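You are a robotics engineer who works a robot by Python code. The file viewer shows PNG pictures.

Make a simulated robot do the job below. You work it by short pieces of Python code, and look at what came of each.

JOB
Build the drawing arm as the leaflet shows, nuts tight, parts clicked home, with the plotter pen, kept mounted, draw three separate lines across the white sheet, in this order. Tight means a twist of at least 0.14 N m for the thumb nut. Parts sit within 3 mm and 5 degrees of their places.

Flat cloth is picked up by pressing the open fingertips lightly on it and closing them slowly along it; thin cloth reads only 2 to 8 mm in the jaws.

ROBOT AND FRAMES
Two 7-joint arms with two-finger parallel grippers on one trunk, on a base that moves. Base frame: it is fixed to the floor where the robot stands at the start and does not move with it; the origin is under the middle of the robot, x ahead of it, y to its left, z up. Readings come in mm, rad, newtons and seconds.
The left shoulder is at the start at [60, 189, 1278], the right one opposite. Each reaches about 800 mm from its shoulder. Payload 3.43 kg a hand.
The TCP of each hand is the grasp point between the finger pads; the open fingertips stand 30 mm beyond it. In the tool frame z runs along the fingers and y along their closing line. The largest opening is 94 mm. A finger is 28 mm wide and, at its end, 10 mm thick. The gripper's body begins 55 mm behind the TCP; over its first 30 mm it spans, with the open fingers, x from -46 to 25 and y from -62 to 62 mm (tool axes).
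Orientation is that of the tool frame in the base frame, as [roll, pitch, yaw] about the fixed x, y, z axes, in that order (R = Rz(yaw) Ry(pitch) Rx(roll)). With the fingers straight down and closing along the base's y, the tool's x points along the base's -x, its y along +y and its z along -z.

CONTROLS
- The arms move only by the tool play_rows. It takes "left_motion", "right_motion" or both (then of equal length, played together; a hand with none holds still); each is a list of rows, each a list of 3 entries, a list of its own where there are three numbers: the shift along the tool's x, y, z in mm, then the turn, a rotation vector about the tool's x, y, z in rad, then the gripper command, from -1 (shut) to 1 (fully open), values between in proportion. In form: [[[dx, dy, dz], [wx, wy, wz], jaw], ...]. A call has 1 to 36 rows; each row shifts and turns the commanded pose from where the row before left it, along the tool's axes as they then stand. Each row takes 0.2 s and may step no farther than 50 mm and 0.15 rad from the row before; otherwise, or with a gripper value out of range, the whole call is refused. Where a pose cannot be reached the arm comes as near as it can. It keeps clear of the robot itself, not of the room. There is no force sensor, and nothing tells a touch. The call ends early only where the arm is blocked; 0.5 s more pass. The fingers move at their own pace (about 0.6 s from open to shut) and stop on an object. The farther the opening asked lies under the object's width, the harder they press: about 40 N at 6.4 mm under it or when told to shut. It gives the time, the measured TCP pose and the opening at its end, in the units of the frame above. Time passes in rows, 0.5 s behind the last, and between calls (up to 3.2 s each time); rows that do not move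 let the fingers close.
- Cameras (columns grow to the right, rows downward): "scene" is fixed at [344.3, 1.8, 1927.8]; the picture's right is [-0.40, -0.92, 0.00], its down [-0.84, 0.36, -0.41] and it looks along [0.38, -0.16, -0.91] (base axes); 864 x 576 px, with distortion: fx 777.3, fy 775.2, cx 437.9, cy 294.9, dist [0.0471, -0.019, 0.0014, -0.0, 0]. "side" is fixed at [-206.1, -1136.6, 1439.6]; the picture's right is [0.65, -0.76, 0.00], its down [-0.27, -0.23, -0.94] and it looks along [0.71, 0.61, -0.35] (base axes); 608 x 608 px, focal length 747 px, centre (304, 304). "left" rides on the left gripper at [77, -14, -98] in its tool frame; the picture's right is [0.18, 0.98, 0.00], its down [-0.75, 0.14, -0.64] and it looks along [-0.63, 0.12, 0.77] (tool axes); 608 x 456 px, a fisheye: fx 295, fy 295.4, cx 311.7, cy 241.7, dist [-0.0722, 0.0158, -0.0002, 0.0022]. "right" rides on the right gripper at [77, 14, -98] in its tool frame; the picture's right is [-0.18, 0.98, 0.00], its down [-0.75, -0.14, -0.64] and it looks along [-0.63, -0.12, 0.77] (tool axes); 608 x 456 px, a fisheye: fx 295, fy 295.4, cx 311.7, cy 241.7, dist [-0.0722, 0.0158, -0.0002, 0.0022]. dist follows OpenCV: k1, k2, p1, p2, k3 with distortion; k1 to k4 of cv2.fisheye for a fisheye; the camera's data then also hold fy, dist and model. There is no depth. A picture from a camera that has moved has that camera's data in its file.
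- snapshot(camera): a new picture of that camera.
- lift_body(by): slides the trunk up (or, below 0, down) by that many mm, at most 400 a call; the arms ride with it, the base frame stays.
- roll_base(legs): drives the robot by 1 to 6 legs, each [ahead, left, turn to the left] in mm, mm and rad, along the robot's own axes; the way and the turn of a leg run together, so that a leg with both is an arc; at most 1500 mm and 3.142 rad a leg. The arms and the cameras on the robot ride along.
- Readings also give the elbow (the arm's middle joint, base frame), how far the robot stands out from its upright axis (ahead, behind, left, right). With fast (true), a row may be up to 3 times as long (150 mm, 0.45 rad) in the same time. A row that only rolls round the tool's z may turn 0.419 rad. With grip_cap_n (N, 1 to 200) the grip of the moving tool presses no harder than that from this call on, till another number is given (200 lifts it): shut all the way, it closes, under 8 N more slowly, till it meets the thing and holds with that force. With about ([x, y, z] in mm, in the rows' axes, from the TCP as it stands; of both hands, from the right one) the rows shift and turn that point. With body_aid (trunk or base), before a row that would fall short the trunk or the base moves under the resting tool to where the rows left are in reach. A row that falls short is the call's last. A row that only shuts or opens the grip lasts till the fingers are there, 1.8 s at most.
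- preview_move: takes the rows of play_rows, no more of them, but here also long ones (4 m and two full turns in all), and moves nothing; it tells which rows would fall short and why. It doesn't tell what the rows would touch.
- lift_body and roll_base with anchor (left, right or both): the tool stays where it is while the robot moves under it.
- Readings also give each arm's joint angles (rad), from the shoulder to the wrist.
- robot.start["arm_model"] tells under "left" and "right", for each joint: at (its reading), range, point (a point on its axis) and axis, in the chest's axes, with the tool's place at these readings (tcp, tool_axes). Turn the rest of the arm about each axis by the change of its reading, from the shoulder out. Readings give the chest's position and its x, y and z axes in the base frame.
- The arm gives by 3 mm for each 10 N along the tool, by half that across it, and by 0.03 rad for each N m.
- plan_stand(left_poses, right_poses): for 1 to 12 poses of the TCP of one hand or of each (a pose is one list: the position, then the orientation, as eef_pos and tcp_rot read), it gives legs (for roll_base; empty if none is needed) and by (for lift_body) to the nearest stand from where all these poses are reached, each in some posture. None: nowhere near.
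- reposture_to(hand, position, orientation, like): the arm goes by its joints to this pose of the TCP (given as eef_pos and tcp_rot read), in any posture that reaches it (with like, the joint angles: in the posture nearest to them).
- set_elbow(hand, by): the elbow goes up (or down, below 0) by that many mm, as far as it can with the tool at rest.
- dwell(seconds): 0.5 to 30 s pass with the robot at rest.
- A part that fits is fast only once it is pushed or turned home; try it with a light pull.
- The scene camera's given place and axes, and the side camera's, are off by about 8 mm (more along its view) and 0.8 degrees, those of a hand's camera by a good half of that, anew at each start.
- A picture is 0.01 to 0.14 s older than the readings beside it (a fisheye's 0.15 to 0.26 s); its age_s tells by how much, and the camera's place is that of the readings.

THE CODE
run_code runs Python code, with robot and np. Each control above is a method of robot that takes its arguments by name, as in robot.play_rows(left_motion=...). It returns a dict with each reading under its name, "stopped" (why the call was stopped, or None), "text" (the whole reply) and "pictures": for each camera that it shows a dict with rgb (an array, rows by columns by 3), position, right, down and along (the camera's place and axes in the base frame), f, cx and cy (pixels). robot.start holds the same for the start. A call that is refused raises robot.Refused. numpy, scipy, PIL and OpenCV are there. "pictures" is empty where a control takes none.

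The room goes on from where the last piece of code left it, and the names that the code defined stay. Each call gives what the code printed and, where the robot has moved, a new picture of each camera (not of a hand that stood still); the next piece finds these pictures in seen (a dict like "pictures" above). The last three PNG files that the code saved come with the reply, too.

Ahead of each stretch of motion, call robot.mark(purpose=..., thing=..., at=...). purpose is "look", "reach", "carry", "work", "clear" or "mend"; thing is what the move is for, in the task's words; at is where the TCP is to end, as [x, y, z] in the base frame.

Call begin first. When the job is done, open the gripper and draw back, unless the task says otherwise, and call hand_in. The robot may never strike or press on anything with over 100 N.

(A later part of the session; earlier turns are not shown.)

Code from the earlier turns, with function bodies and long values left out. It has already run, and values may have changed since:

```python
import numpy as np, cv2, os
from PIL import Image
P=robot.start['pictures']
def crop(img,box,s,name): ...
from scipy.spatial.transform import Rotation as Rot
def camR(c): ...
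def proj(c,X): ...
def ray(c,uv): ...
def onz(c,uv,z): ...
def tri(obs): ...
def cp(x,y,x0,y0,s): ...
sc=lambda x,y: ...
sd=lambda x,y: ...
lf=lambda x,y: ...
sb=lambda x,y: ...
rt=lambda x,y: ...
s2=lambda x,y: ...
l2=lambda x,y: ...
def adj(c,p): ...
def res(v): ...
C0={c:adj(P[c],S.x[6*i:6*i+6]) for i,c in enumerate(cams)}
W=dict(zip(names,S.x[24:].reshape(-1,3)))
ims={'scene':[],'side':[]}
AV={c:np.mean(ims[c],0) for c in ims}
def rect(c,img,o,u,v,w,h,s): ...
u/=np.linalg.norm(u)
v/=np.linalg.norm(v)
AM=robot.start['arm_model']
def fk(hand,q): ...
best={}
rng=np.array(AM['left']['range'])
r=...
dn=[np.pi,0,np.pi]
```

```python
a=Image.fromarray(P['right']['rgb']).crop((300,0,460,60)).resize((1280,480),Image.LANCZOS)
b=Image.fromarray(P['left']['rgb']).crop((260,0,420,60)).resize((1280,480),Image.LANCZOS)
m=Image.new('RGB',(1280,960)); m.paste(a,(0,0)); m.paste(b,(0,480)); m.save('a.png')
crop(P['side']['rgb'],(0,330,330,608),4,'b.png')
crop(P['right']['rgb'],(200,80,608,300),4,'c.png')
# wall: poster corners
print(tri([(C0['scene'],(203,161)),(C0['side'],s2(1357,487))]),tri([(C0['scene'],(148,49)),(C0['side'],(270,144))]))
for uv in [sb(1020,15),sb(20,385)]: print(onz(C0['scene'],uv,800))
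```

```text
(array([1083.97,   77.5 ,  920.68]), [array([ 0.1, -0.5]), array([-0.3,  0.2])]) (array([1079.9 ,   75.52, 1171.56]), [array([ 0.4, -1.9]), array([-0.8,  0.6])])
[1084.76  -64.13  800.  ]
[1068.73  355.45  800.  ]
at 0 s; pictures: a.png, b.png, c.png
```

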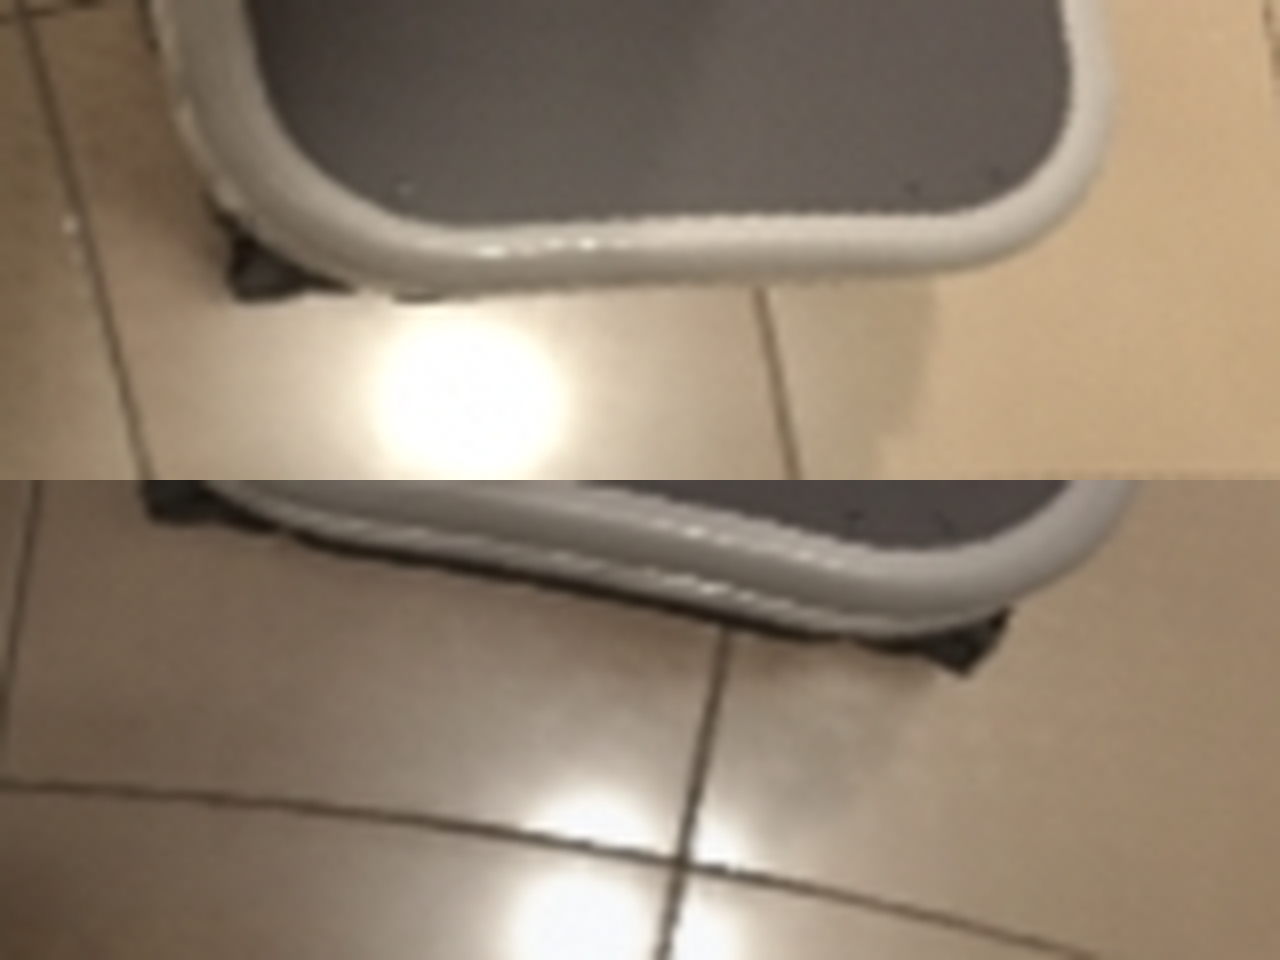

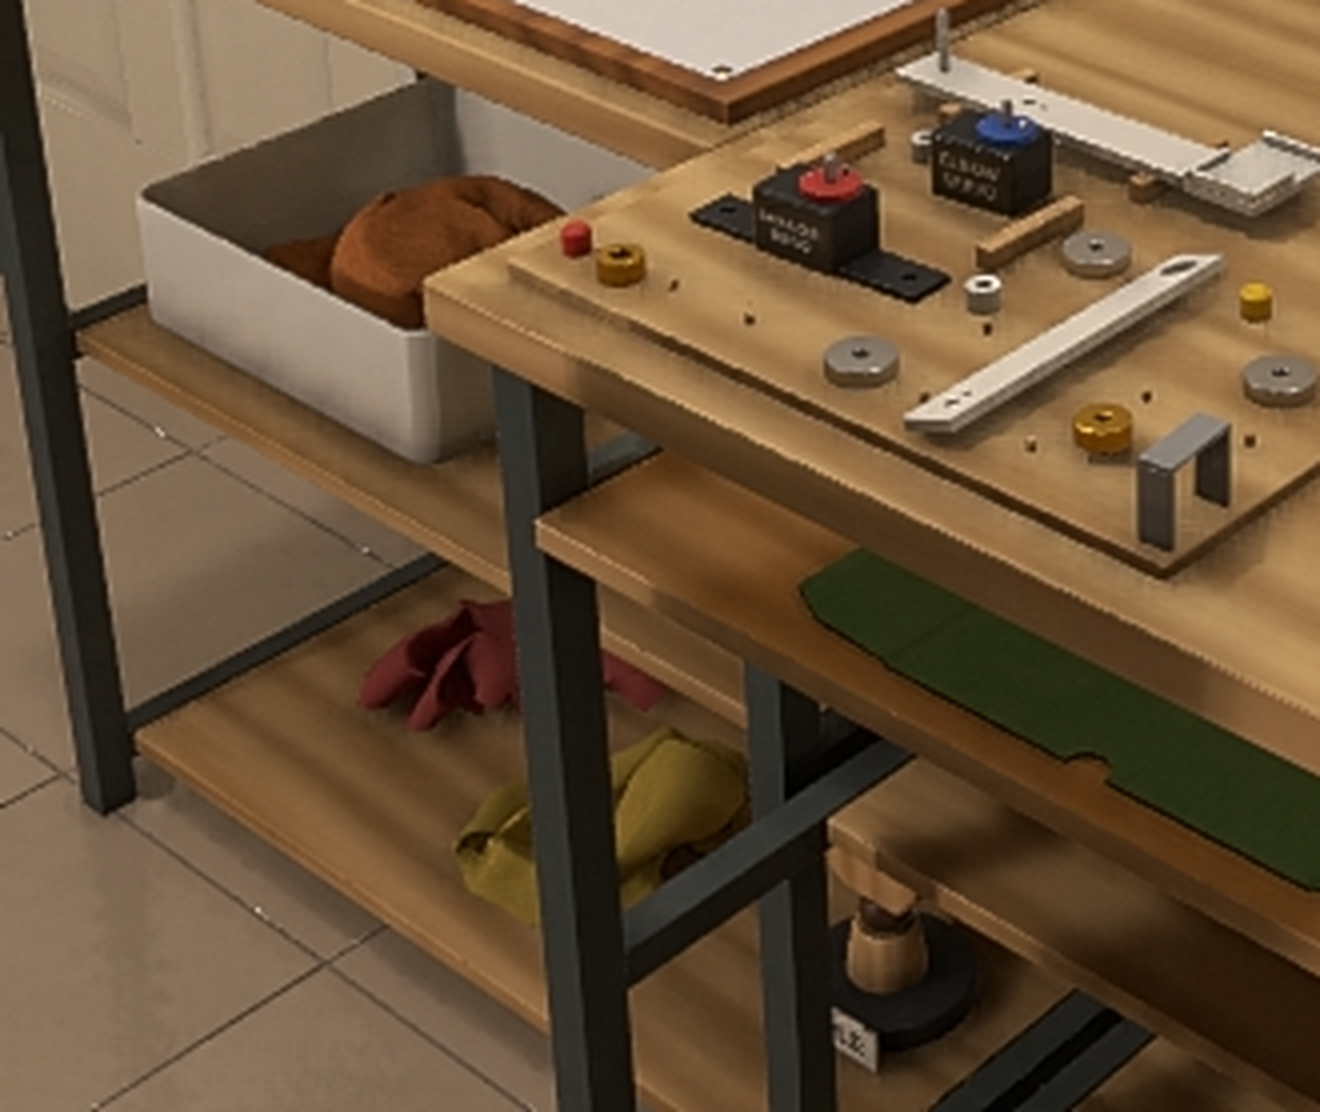

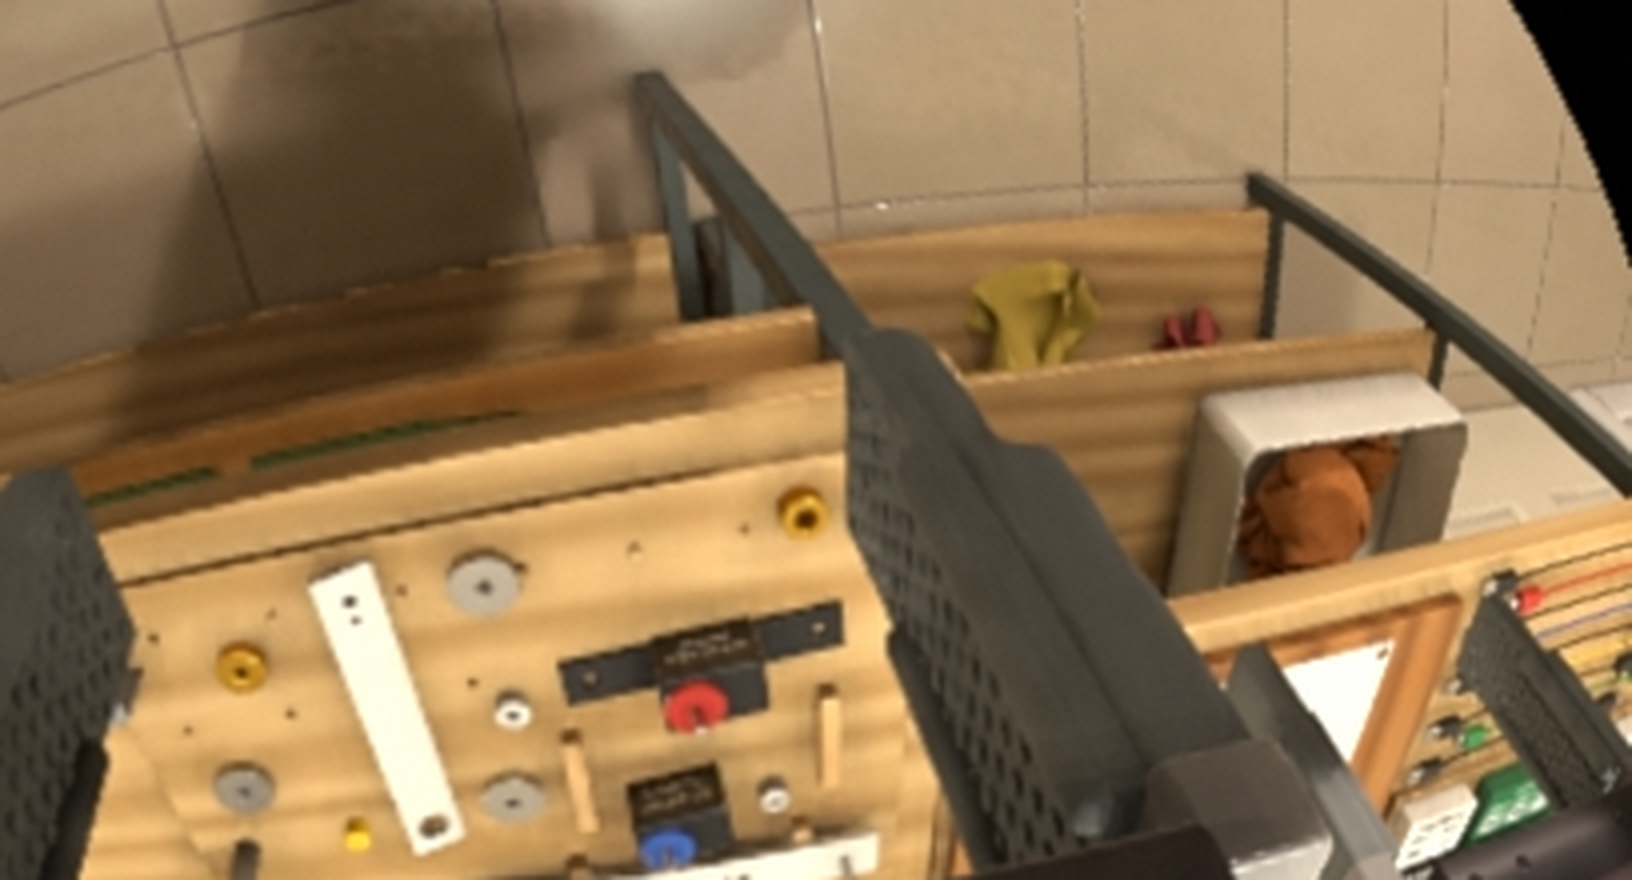

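```python
th=np.radians(-88)
def arc(dx,dy,th):
    if abs(th)<1e-6: return [dx,dy,0.]
    s,c_=np.sin(th)/th,(1-np.cos(th))/th
    a,l=np.linalg.solve([[s,-c_],[c_,s]],[dx,dy]); return [float(a),float(l),float(th)]
leg=arc(330,225,th); print(leg)
# clearance of base corners along the arc
for f in np.linspace(.1,1,10):
    t=th*f; s,c_=np.sin(t)/t,(1-np.cos(t))/t
    p=np.array([[s,-c_],[c_,s]])@(np.array(leg[:2])*f); R=np.array([[np.cos(t),-np.sin(t)],[np.sin(t),np.cos(t)]])
    q=R.T@(np.array([466,-83])-p); d=np.hypot(max(abs(q[0])-230,0),max(abs(q[1])-205,0))
    print(p,round(d),round(max((p+R@np.array(k))[0] for k in [(230,205),(-230,205),(230,-205)])))
robot.mark(purpose='reach',thing='spacer',at=[610,-304,900])
r=robot.roll_base(legs=[leg]); print(r['text'])
```

```text
[89.63836778006299, 432.3486008401458, -1.53588974175501]
[12.24 42.38] 238 271
[30.82 82.38] 235 312
[ 55.31 119.08] 228 352
[ 85.12 151.59] 216 391
[119.55 179.16] 201 427
[157.79 201.14] 183 460
[198.95 217.01] 161 489
[242.05 226.4 ] 137 512
[286.08 229.08] 110 531
[330. 225.] 83 543
t: 4.3
left_eef_pos: [307.4, -215.6, 1071.2]
left_tcp_rot: [3.14, 0.001, 1.606]
left_width: 94.0
left_joint angles: [-0.541, 0.66, 0.276, 1.548, -0.002, 0.656, 0.543]
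left_elbow: [402.4, -46.7, 1471.1]
right_eef_pos: [66.2, -95.1, 1135.2]
right_tcp_rot: [3.141, -0.002, 1.605]
right_width: 94.0
right_joint angles: [0.332, 0.096, 0.316, 2.265, 0.002, 0.466, -0.333]
right_elbow: [108.5, 52.1, 1567.5]
trunk travel left (down, up): [-850.0, 140.0]
robot x, y, heading: [333.2, 225.1, -1.536]
stands out: [492.0, 241.0, 277.0, 338.0]
chest position: [328.4, 221.5, 1277.3]
chest axes: [[0.0353, -0.9994, -0.0014], [0.9994, 0.0353, 0.0015], [-0.0015, -0.0014, 1.0]]
cut short: leg 1
at 4 s; pictures: scene, right, left, side
```

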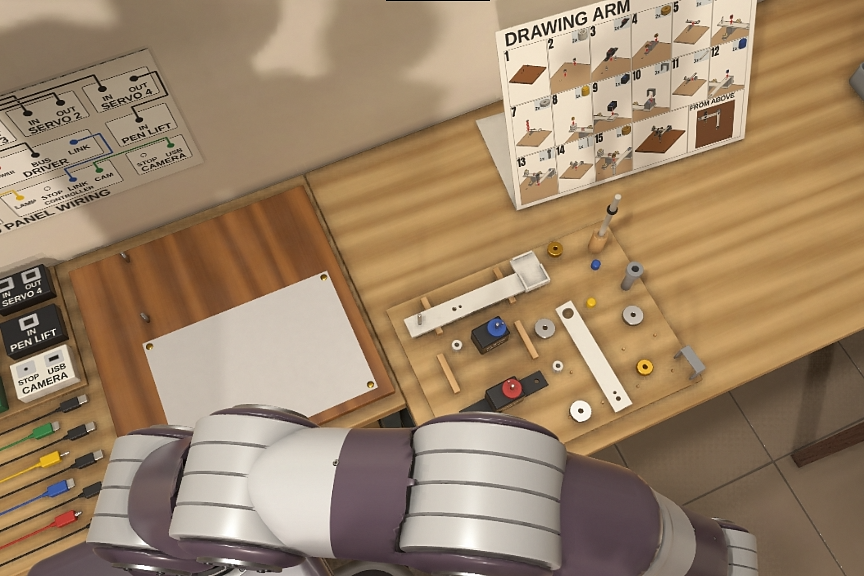

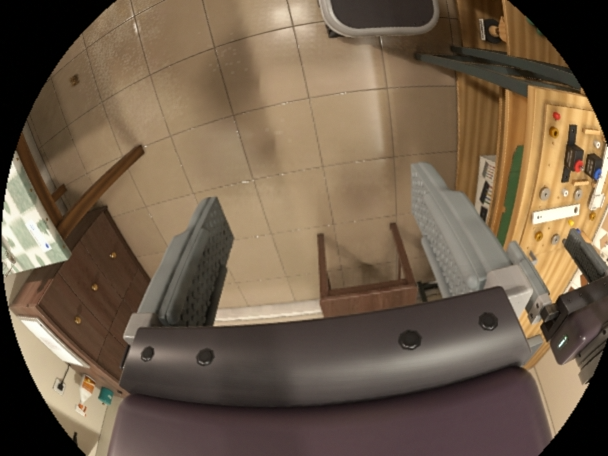

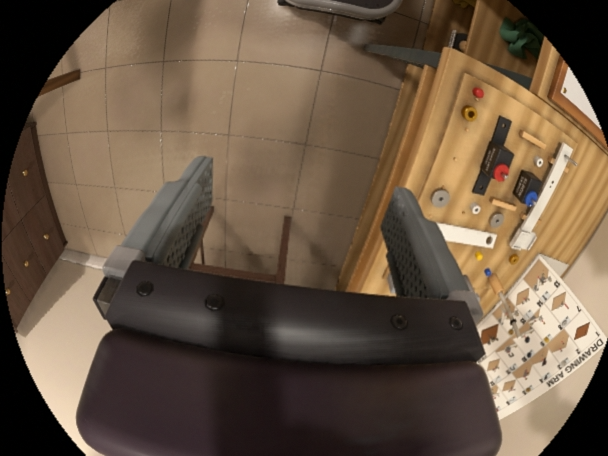

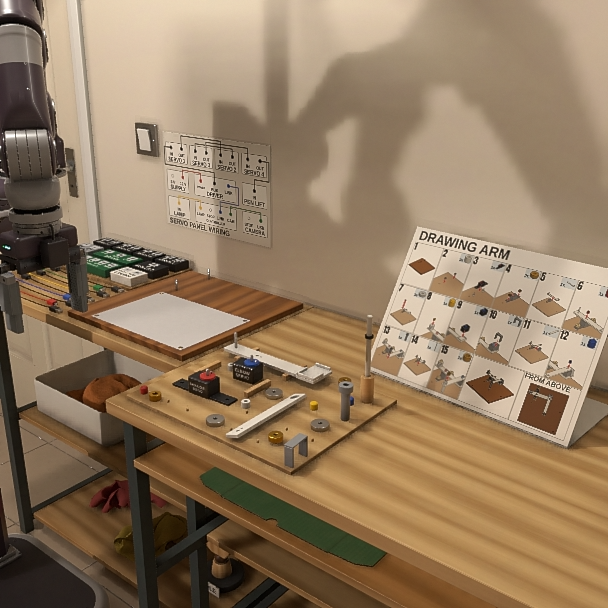

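```python
def remount(c,c_ref_nom,c_ref_adj):
    # apply the same mount correction (in camera axes) as found for a reference picture
    Rn,Ra=camR(c_ref_nom),camR(c_ref_adj); dp=Rn.T@(c_ref_adj['position']-c_ref_nom['position']); dR=Rn.T@Ra
    R=camR(c); d=dict(c); d['position']=np.array(c['position'])+R@dp; d['right'],d['down'],d['along']=(R@dR).T; return d
S1=dict(seen)
L1=remount(seen['left'],P['left'],C0['left']); R1=remount(seen['right'],P['right'],C0['right'])
print(onz(L1,(367,45),0),onz(L1,(368,53),0),onz(R1,(416,53),0),onz(R1,(415,59),0))
for n in ['w1','collar','rcap','sp1','sp2','fa big']: print(n,proj(L1,W[n]))
print(tri([(C0['side'],(100/4,330+812/4)),(C0['left'],l2(938,618))]))
print('shelf',tri([(C0['side'],(135/4,330+738/4)),(C0['left'],l2(950,640))]))
print('shelf2',tri([(C0['side'],(80/4,330+335/4)),(C0['left'],l2(1092,803))]))
crop(seen['left']['rgb'],(340,0,608,300),5,'a.png')
crop(seen['left']['rgb'],(90,140,250,310),8,'b.png')
crop(seen['left']['rgb'],(360,160,520,330),8,'c.png')
```

```text
[502.16 -88.58   0.  ] [ 514.59 -121.28    0.  ] [501.47 -85.15   0.  ] [ 494.38 -113.43    0.  ]
w1 [[443.11 202.3 ]]
collar [[473.16 118.28]]
rcap [[482.23  97.47]]
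sp1 [[477.88 213.  ]]
sp2 [[540.75 166.11]]
fa big [[490.37 243.04]]
(array([670.45, 696.36,  -5.33]), [array([ 4.9, -1. ]), array([ 2. , -1.8])])
shelf (array([682.51, 674.73,  62.53]), [array([ 0.9, -0.1]), array([ 0.4, -0.3])])
shelf2 (array([683.53, 672.13, 403.06]), [array([ 0.7, -0.1]), array([ 0.4, -0.3])])
at 4 s; pictures: a.png, b.png, c.png
```

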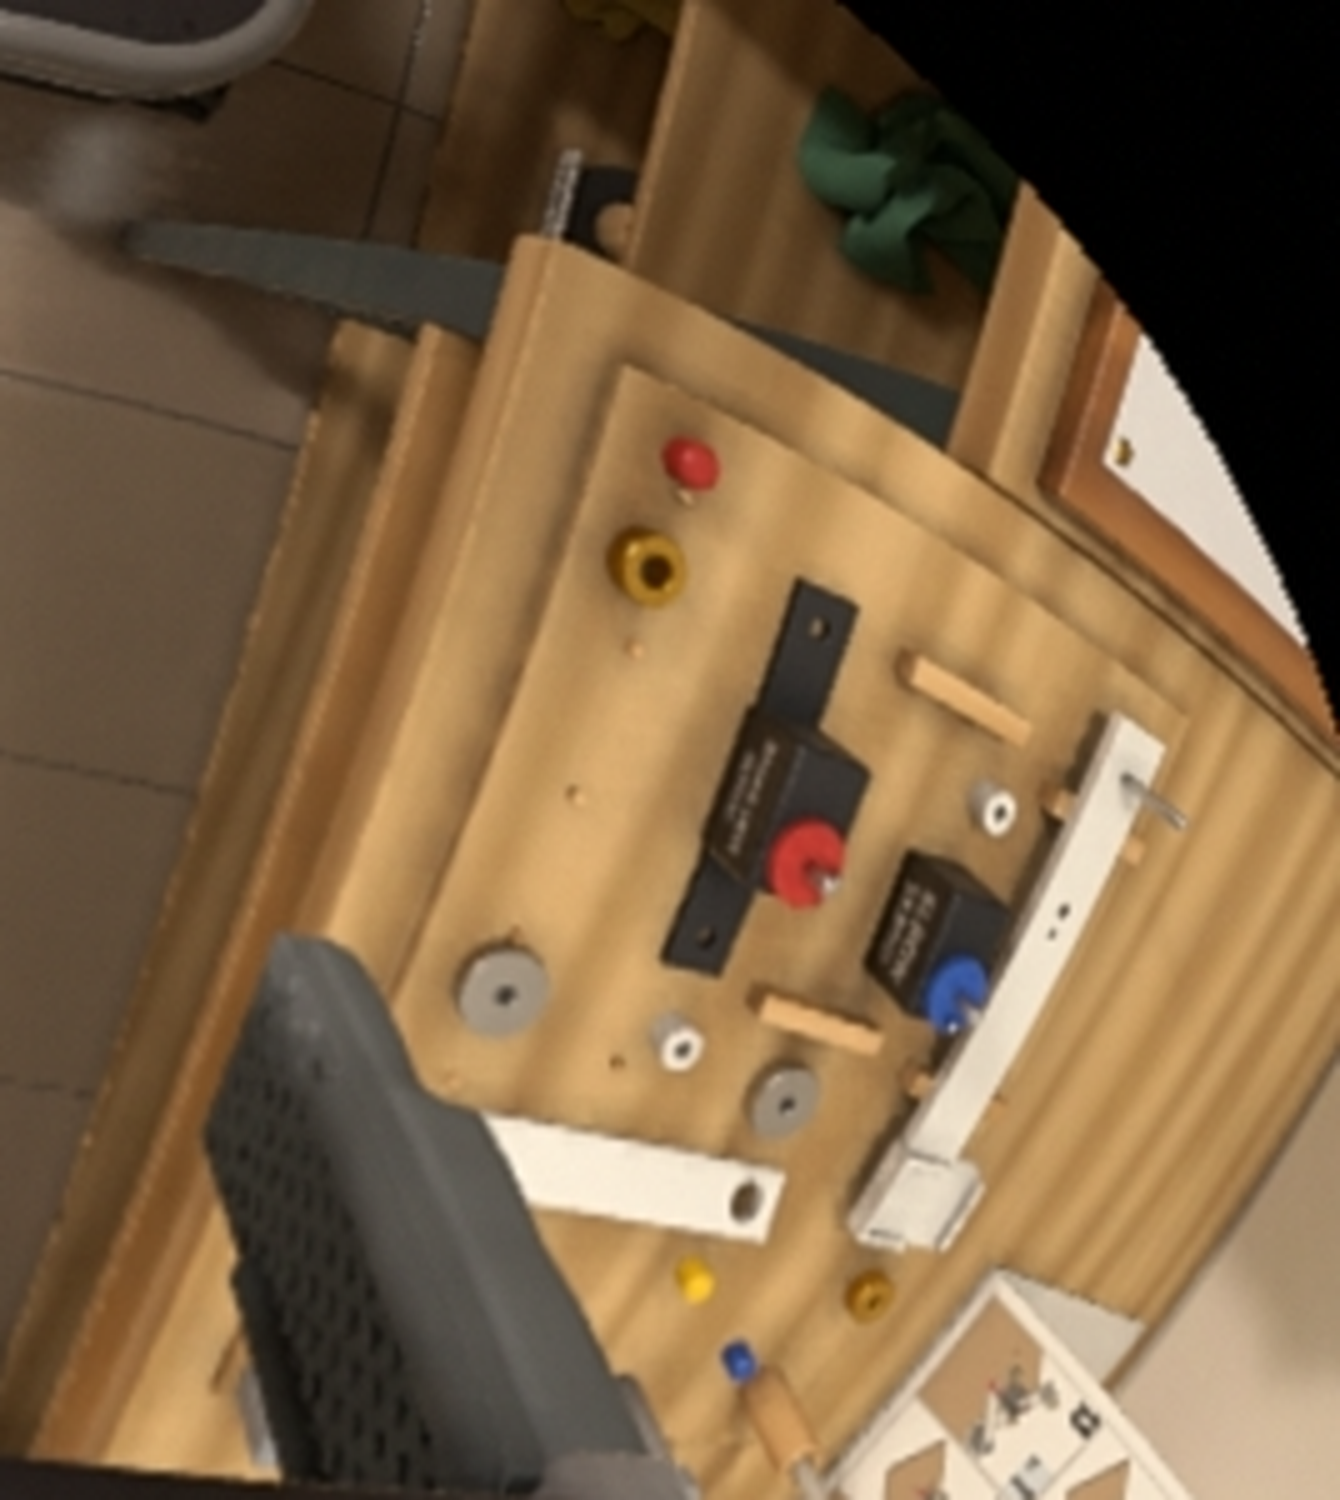

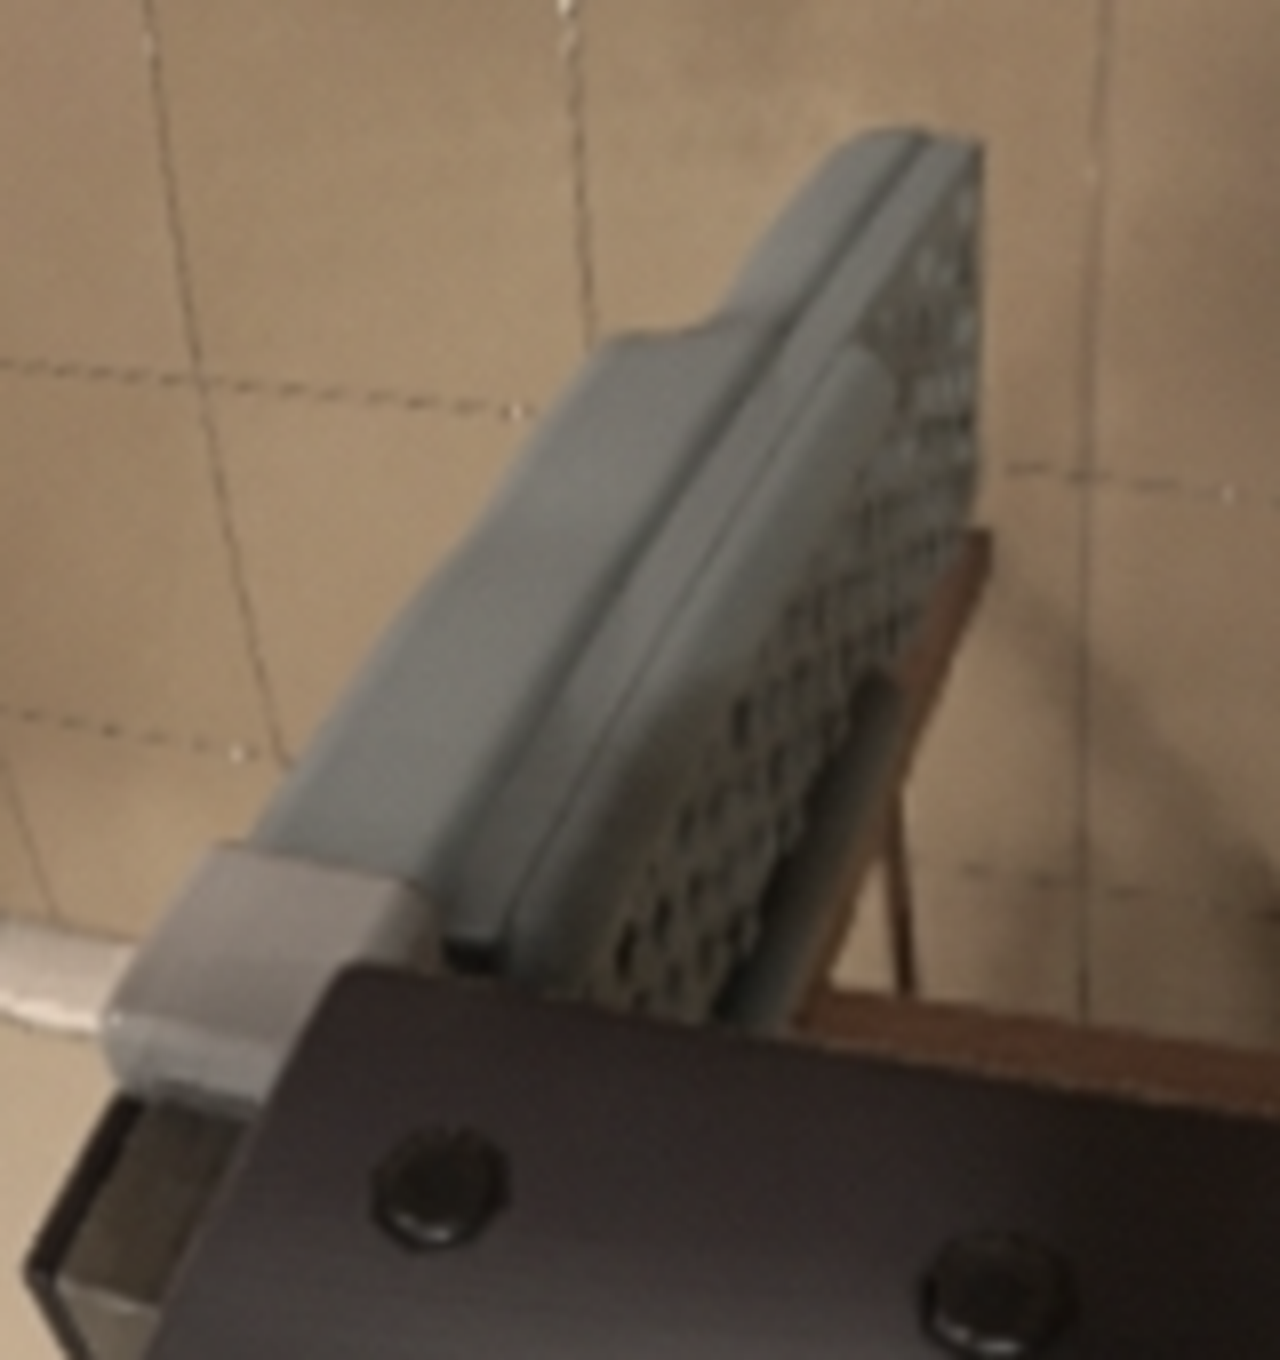

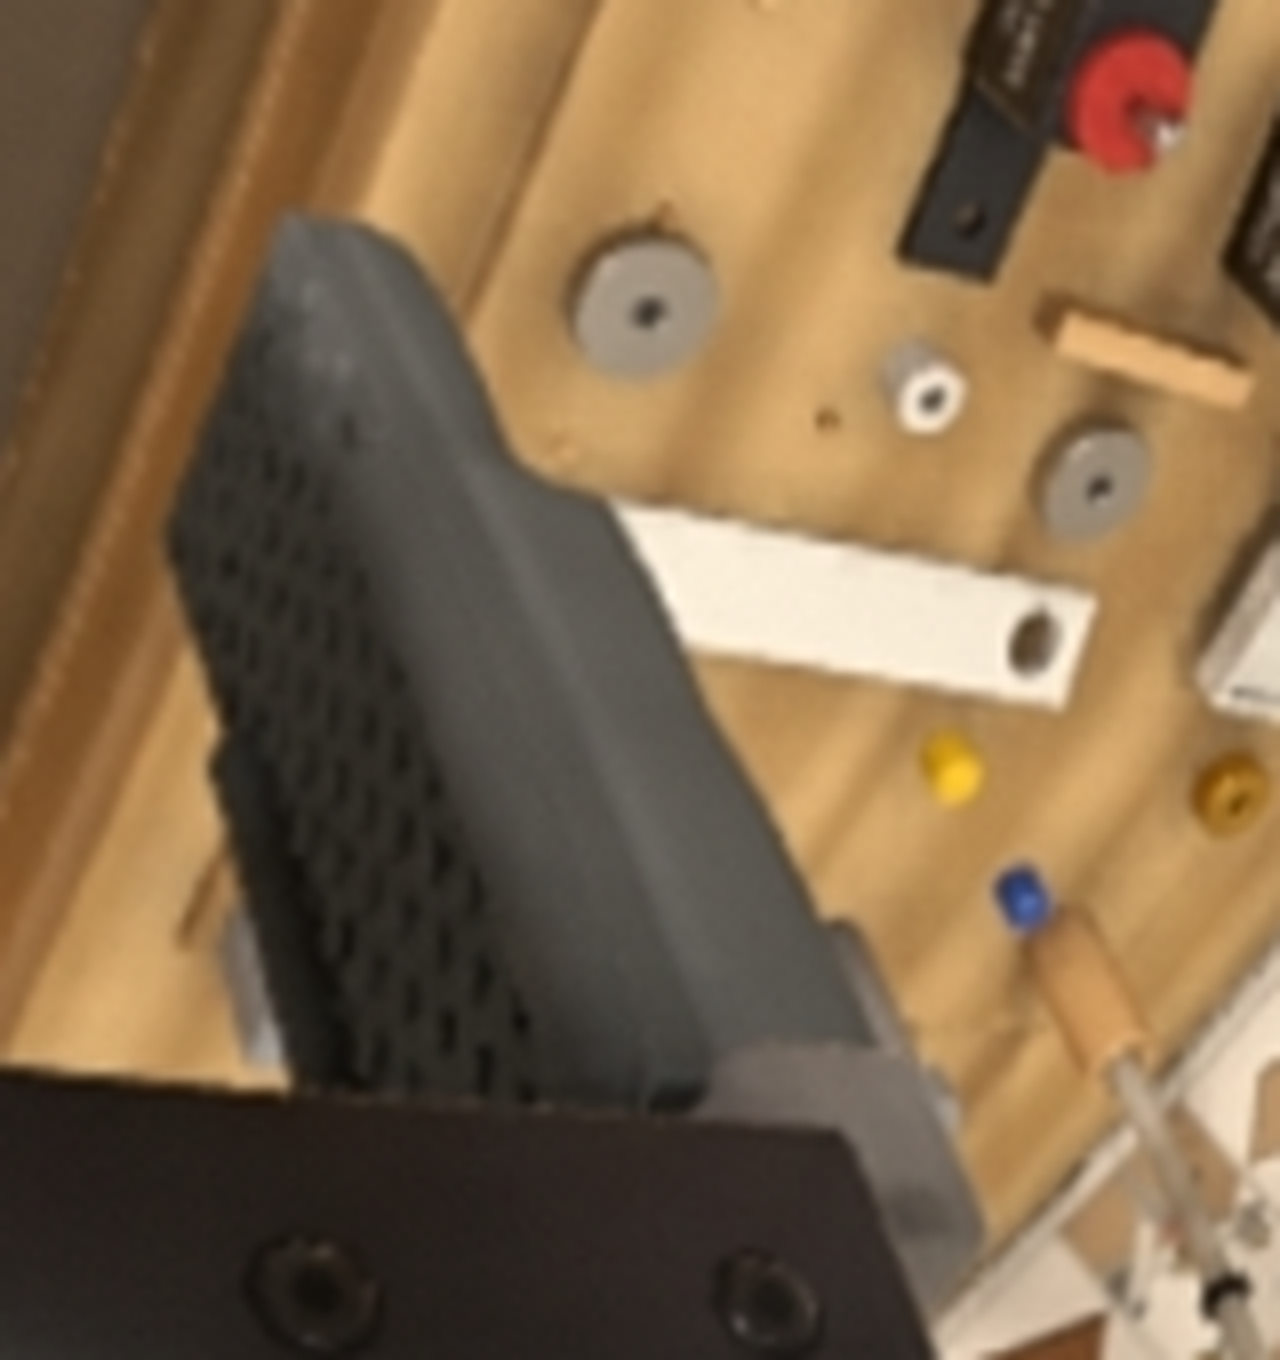

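```python
d=np.array([430-331,172-223.]); h=-1.536
leg=[float(d@[np.cos(h),np.sin(h)]),float(d@[-np.sin(h),np.cos(h)]),0.0]
r=robot.roll_base(legs=[leg]); print(r['text'])
if not r['stopped']:
    r=robot.lift_body(by=-62); print(r['text'])
LAST=r
```

```text
t: 5.9
left_eef_pos: [407.3, -268.1, 1069.9]
left_tcp_rot: [-3.14, -0.002, 1.605]
left_width: 94.0
left_joint angles: [-0.541, 0.661, 0.276, 1.548, 0.0, 0.656, 0.541]
left_elbow: [500.5, -96.7, 1468.9]
right_eef_pos: [166.1, -149.1, 1135.4]
right_tcp_rot: [-3.141, -0.004, 1.605]
right_width: 94.0
right_joint angles: [0.33, 0.096, 0.316, 2.265, 0.0, 0.466, -0.332]
right_elbow: [205.7, 0.6, 1568.1]
trunk travel left (down, up): [-850.0, 140.0]
robot x, y, heading: [433.5, 169.6, -1.537]
stands out: [494.0, 263.0, 280.0, 335.0]
chest position: [430.3, 168.6, 1277.6]
chest axes: [[0.0344, -0.9994, -0.0027], [0.9994, 0.0344, -0.0008], [0.0009, -0.0027, 1.0]]
t: 7.3
left_eef_pos: [405.0, -264.7, 1009.2]
left_tcp_rot: [3.141, -0.001, 1.605]
left_width: 94.0
left_joint angles: [-0.541, 0.656, 0.286, 1.543, -0.002, 0.656, 0.541]
left_elbow: [498.6, -97.1, 1410.2]
right_eef_pos: [164.5, -145.9, 1073.3]
right_tcp_rot: [3.141, -0.002, 1.605]
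right_width: 94.0
right_joint angles: [0.33, 0.098, 0.314, 2.267, 0.002, 0.464, -0.332]
right_elbow: [208.6, -2.6, 1507.8]
trunk travel left (down, up): [-788.0, 202.0]
robot x, y, heading: [433.4, 169.7, -1.537]
stands out: [491.0, 264.0, 278.0, 337.0]
chest position: [426.2, 170.6, 1216.1]
chest axes: [[0.0342, -0.9994, -0.0011], [0.9994, 0.0342, 0.0008], [-0.0007, -0.0011, 1.0]]
at 7 s; pictures: scene, right, left, side
```

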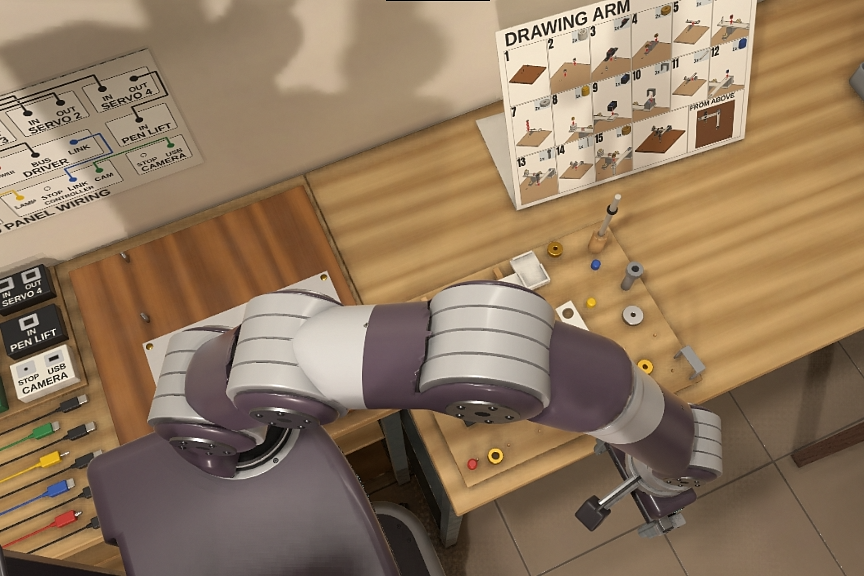

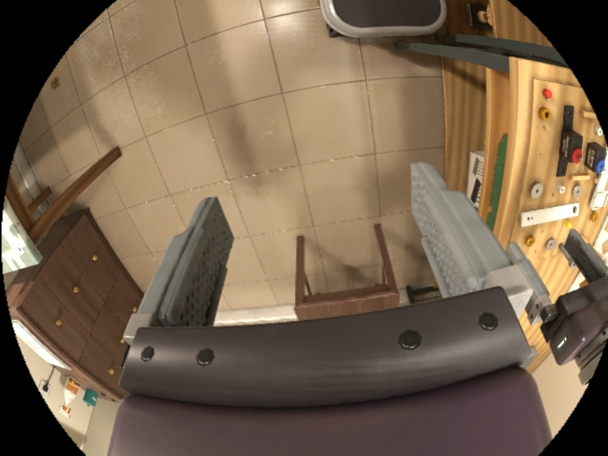

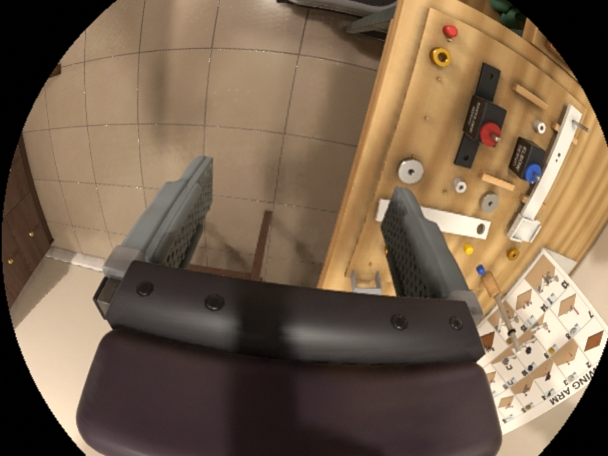

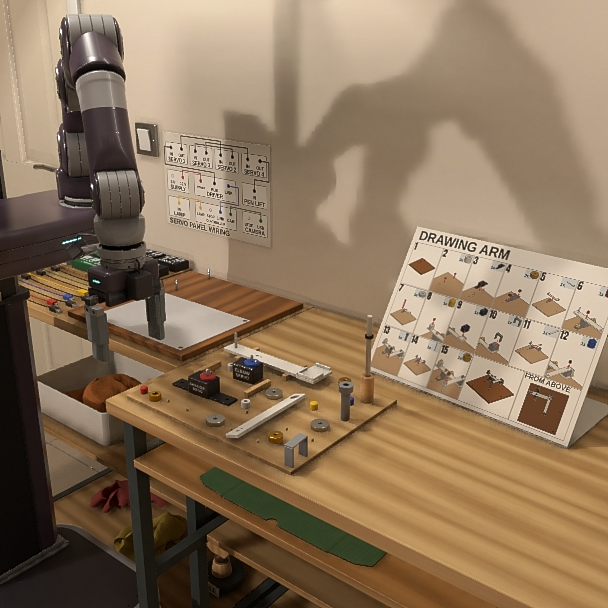

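```python
from PIL import ImageDraw
from scipy.spatial.transform import Slerp
from scipy import ndimage as ndi
def Rd(psi,tilt=0.,roll=0.):
    "tool down; camera looks along azimuth psi (deg); tilt>0: fingertips lean away from the camera"
    a=np.radians(psi); R=np.array([[-np.cos(a),-np.sin(a),0],[-np.sin(a),np.cos(a),0],[0,0,-1.]]).T
    return R@Rot.from_rotvec([0,-np.radians(tilt),0]).as_matrix()@Rot.from_rotvec([np.radians(roll),0,0]).as_matrix()
def meas(r): return np.array(r['left_eef_pos'],float),Rot.from_euler('xyz',r['left_tcp_rot']).as_matrix()
def psi_of(R): return np.degrees(np.arctan2(-R[0,1],R[1,1]))
def jaw(w): return float(np.clip(w/47.-1,-1,1))
CMD=dict(p=meas(LAST)[0],psi=psi_of(meas(LAST)[1]),tilt=0.,roll=0.,w=94.)
CMD['R']=meas(LAST)[1]
def plan(wps,v=45.,wv=0.14,blend=40.,ease=True,zr=0.38):
    """wps: dicts with any of p,psi,tilt,roll,w; returns the list of states, one per row"""
    st=[np.r_[CMD['p'],CMD['psi'],CMD['tilt'],CMD['roll'],CMD['w']]]
    for w_ in wps:
        s=st[-1].copy()
        if 'p' in w_: s[:3]=w_['p']
        if 'dz' in w_: s[2]+=w_['dz']
        if 'z' in w_: s[2]=w_['z']
        for i,k in [(3,'psi'),(4,'tilt'),(5,'roll'),(6,'w')]:
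            if k in w_: s[i]=w_[k]
        st.append(s)
    st=np.array(st); pts=[st[0]]
    for i in range(1,len(st)-1):
        a,b,c=st[i-1],st[i],st[i+1]; la=np.linalg.norm((b-a)[:3]); lc=np.linalg.norm((c-b)[:3])
        bl=wps[i-1].get('b',blend)
        if bl<=0 or la<1e-6 or lc<1e-6: pts.append(b); continue
        A=b+(a-b)*min(bl/la,.5); Cc=b+(c-b)*min(bl/lc,.5)
        for t in np.linspace(0,1,12): pts.append((1-t)**2*A+2*t*(1-t)*b+t*t*Cc)
    pts.append(st[-1]); pts=np.array(pts); d=np.diff(pts,axis=0)
    cost=np.maximum(np.maximum(np.linalg.norm(d[:,:3],axis=1)/v,np.radians(np.linalg.norm(d[:,3:6],axis=1))/wv),1e-6)
    s=np.r_[0,np.cumsum(cost)]; T=s[-1]
    if ease and T>1.5:
        n=int(np.ceil(T+1.5)); wts=np.ones(n); wts[0]=.5; wts[-1]=.3; wts[-2]=min(wts[-2],.7)
    else: n=max(1,int(np.ceil(T))); wts=np.ones(n)
    u=np.cumsum(wts)/wts.sum()*T
    return np.array([[np.interp(x,s,pts[:,k]) for k in range(7)] for x in u])
def torows(states):
    p,R=CMD['p'].copy(),CMD['R'].copy(); rows=[]
    for s in states:
        R2=Rd(*s[3:6]); rows.append([(R.T@(s[:3]-p)).tolist(),Rot.from_matrix(R.T@R2).as_rotvec().tolist(),jaw(s[6])]); p,R=s[:3].copy(),R2
    return rows
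FR=[]; LOG=[]
def keep(r,tag=''):
    global LAST
    LAST=r
    pic=r['pictures'].get('left') if r.get('pictures') else None
    if pic is None: pic=robot.snapshot(camera='left')['pictures']['left']
    p,R=meas(r); FR.append(dict(pic=pic,p=p,R=R,w=r['left_width'],tag=tag,cmd=dict(CMD),r={k:v for k,v in r.items() if k!='pictures'},pics=r.get('pictures')))
    e=Rot.from_matrix(R@CMD['R'].T).as_rotvec()
    print(f"F{len(FR)-1} {tag} t={r['t']} p={p} err={p-CMD['p']} roterr(mrad)={e*1000} w={r['left_width']} j={r['left_joint angles']} chest={r['chest position']} stopped={r['stopped']}")
    extra=[l for l in r['text'].split('\n') if l.split(':')[0] not in ('t','left_eef_pos','left_tcp_rot','left_width','left_joint angles','left_elbow','right_eef_pos','right_tcp_rot','right_width','right_joint angles','right_elbow','trunk travel left (down, up)','robot x, y, heading','stands out','chest position','chest axes')]
    if extra: print('   ',extra)
    return r
def play(states,tag='',**kw):
    states=np.array(states)
    for i in range(0,len(states),36):
        ch=states[i:i+36]; r=robot.play_rows(left_motion=torows(ch),**kw); s=ch[-1]
        CMD.update(p=s[:3].copy(),psi=s[3],tilt=s[4],roll=s[5],w=s[6],R=Rd(*s[3:6]))
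        if r['stopped']: break
    return keep(r,tag)
def go(wps,tag='',cap=None,**kw):
    return play(plan(wps,**kw),tag,**({} if cap is None else dict(grip_cap_n=cap)))
def pre(wps,**kw):
    s=plan(wps,**kw); print(len(s),'rows'); 
    if len(s)>36: s=s[np.linspace(0,len(s)-1,36).astype(int)]
    print(robot.preview_move(left_motion=torows(s))['text'])
def top(c,img,ctr,z,half=40,s=8,grid=10,name=None,circles=(),lines=(),gain=1.):
    hx,hy=(half,half) if np.isscalar(half) else half
    o=np.array([ctr[0]+hx,ctr[1]+hy,z]); a=rect(c,img*gain,o,np.array([0,-1.,0]),np.array([-1.,0,0]),2*hy,2*hx,s)
    im=Image.fromarray(a); d=ImageDraw.Draw(im,'RGBA'); f=lambda x,y:((o[1]-y)*s,(o[0]-x)*s)
    if grid:
        for x in np.arange(np.ceil((ctr[0]-hx)/grid)*grid,ctr[0]+hx,grid): d.line([f(x,o[1]),f(x,o[1]-2*hy)],fill=(0,255,255,70)); d.text((2,f(x,0)[1]),f'{x:.0f}',fill=(0,255,255,255))
        for y in np.arange(np.ceil((ctr[1]-hy)/grid)*grid,ctr[1]+hy,grid): d.line([f(o[0],y),f(o[0]-2*hx,y)],fill=(0,255,255,70)); d.text((f(0,y)[0]+2,2),f'{y:.0f}',fill=(0,255,255,255))
    for x,y,r_ in circles: u_,v_=f(x,y); d.ellipse([u_-r_*s,v_-r_*s,u_+r_*s,v_+r_*s],outline=(0,255,0,255))
    for L in lines: d.line([f(*q[:2]) for q in L],fill=(0,255,0,255))
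    if name: im.save(name)
    return im
top(C0['scene'],AV['scene'],(655,-310),820,half=(170,215),s=3.6,grid=20,name='a.png')
keep(LAST,'stand')
```

```text
F0 stand t=7.3 p=[ 405.  -264.7 1009.2] err=[0. 0. 0.] roterr(mrad)=[0. 0. 0.] w=94.0 j=[-0.541, 0.656, 0.286, 1.543, -0.002, 0.656, 0.541] chest=[426.2, 170.6, 1216.1] stopped=None
at 7 s; pictures: a.png
```

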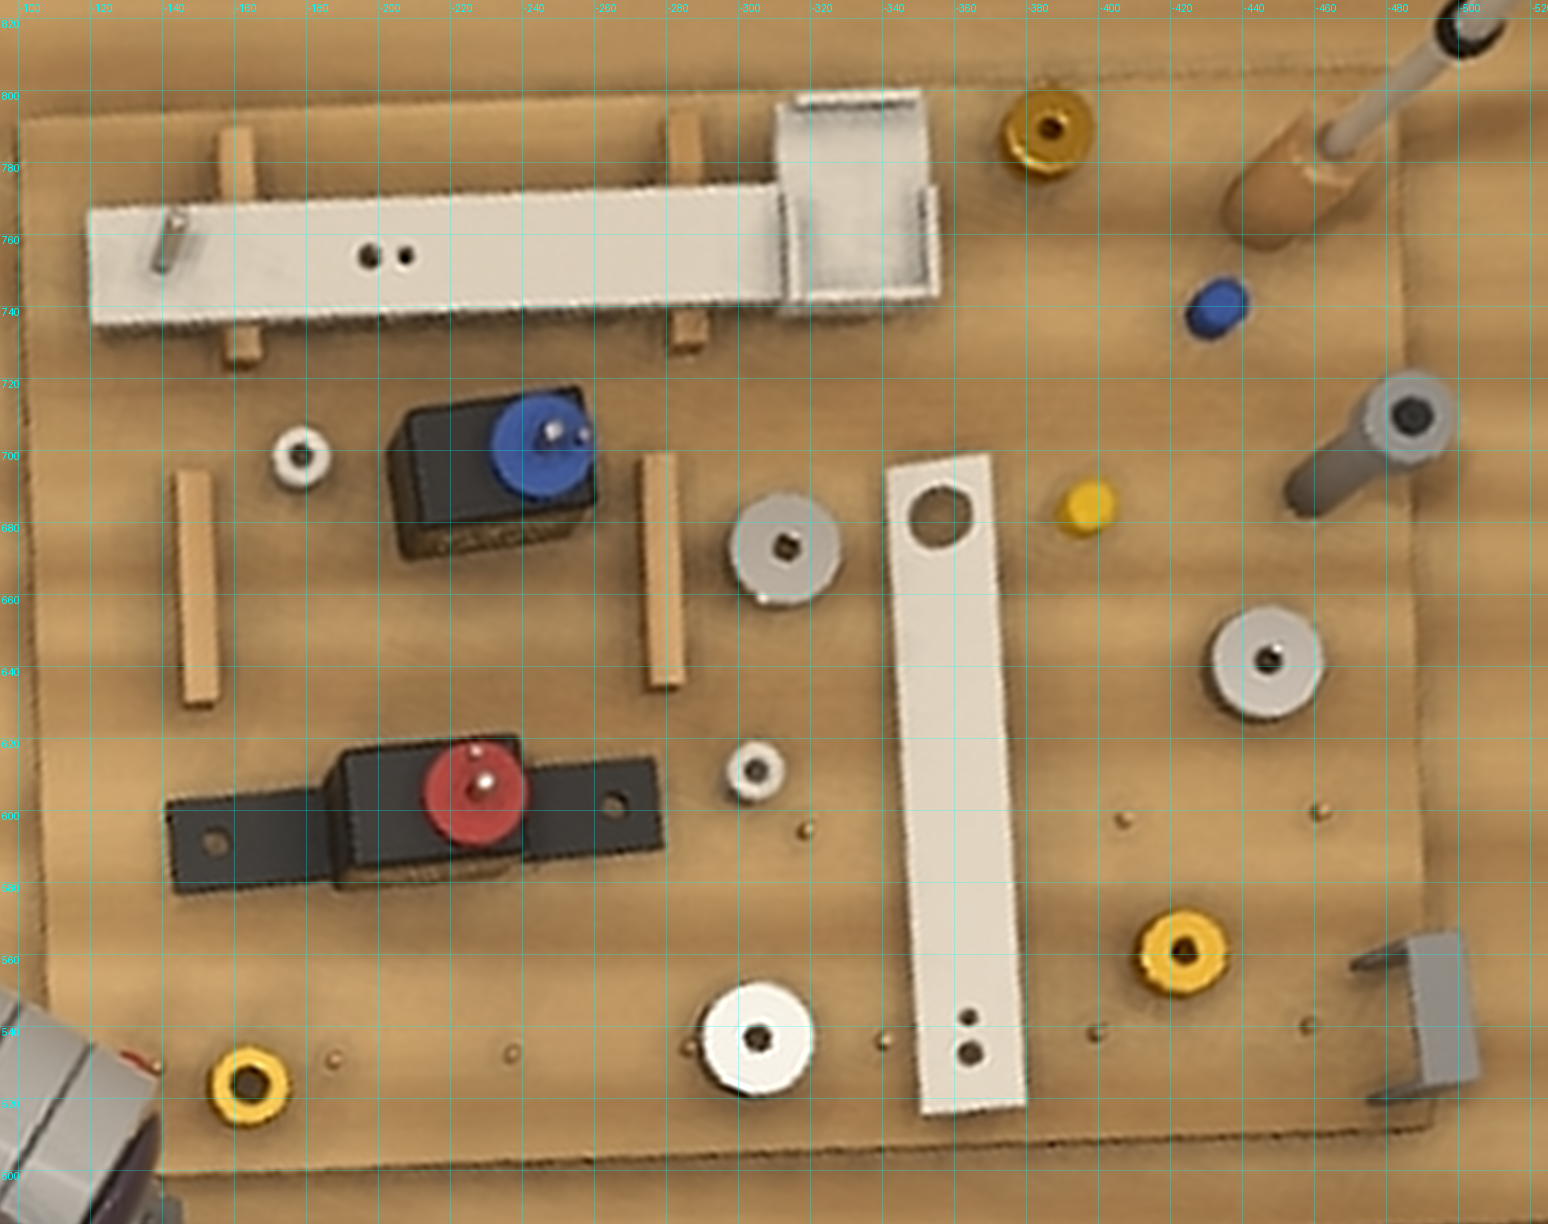

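```python
robot.mark(purpose='reach',thing='spacer',at=[610.5,-304,844])
wps=[dict(p=[560,-295,985],w=50),dict(p=[610.5,-304,935],w=32,psi=-88)]
pre(wps,blend=80)
r=go(wps,'over sp1',blend=80)
crop(FR[-1]['pic']['rgb'],(130,0,480,330),4,'a.png')
```

```text
7 rows
every row is in reach
F1 over sp1 t=9.6 p=[ 611.9 -304.3  934. ] err=[ 1.4 -0.3 -1. ] roterr(mrad)=[ 1.02 -0.56 -1.7 ] w=31.9 j=[-0.051, 0.763, 0.38, 1.527, 0.0, 0.469, 0.051] chest=[427.8, 170.5, 1216.3] stopped=None
    ["left joints allow a turn about the tool's z of: [2.967, -2.967]"]
at 10 s; pictures: scene, left, side, a.png
```

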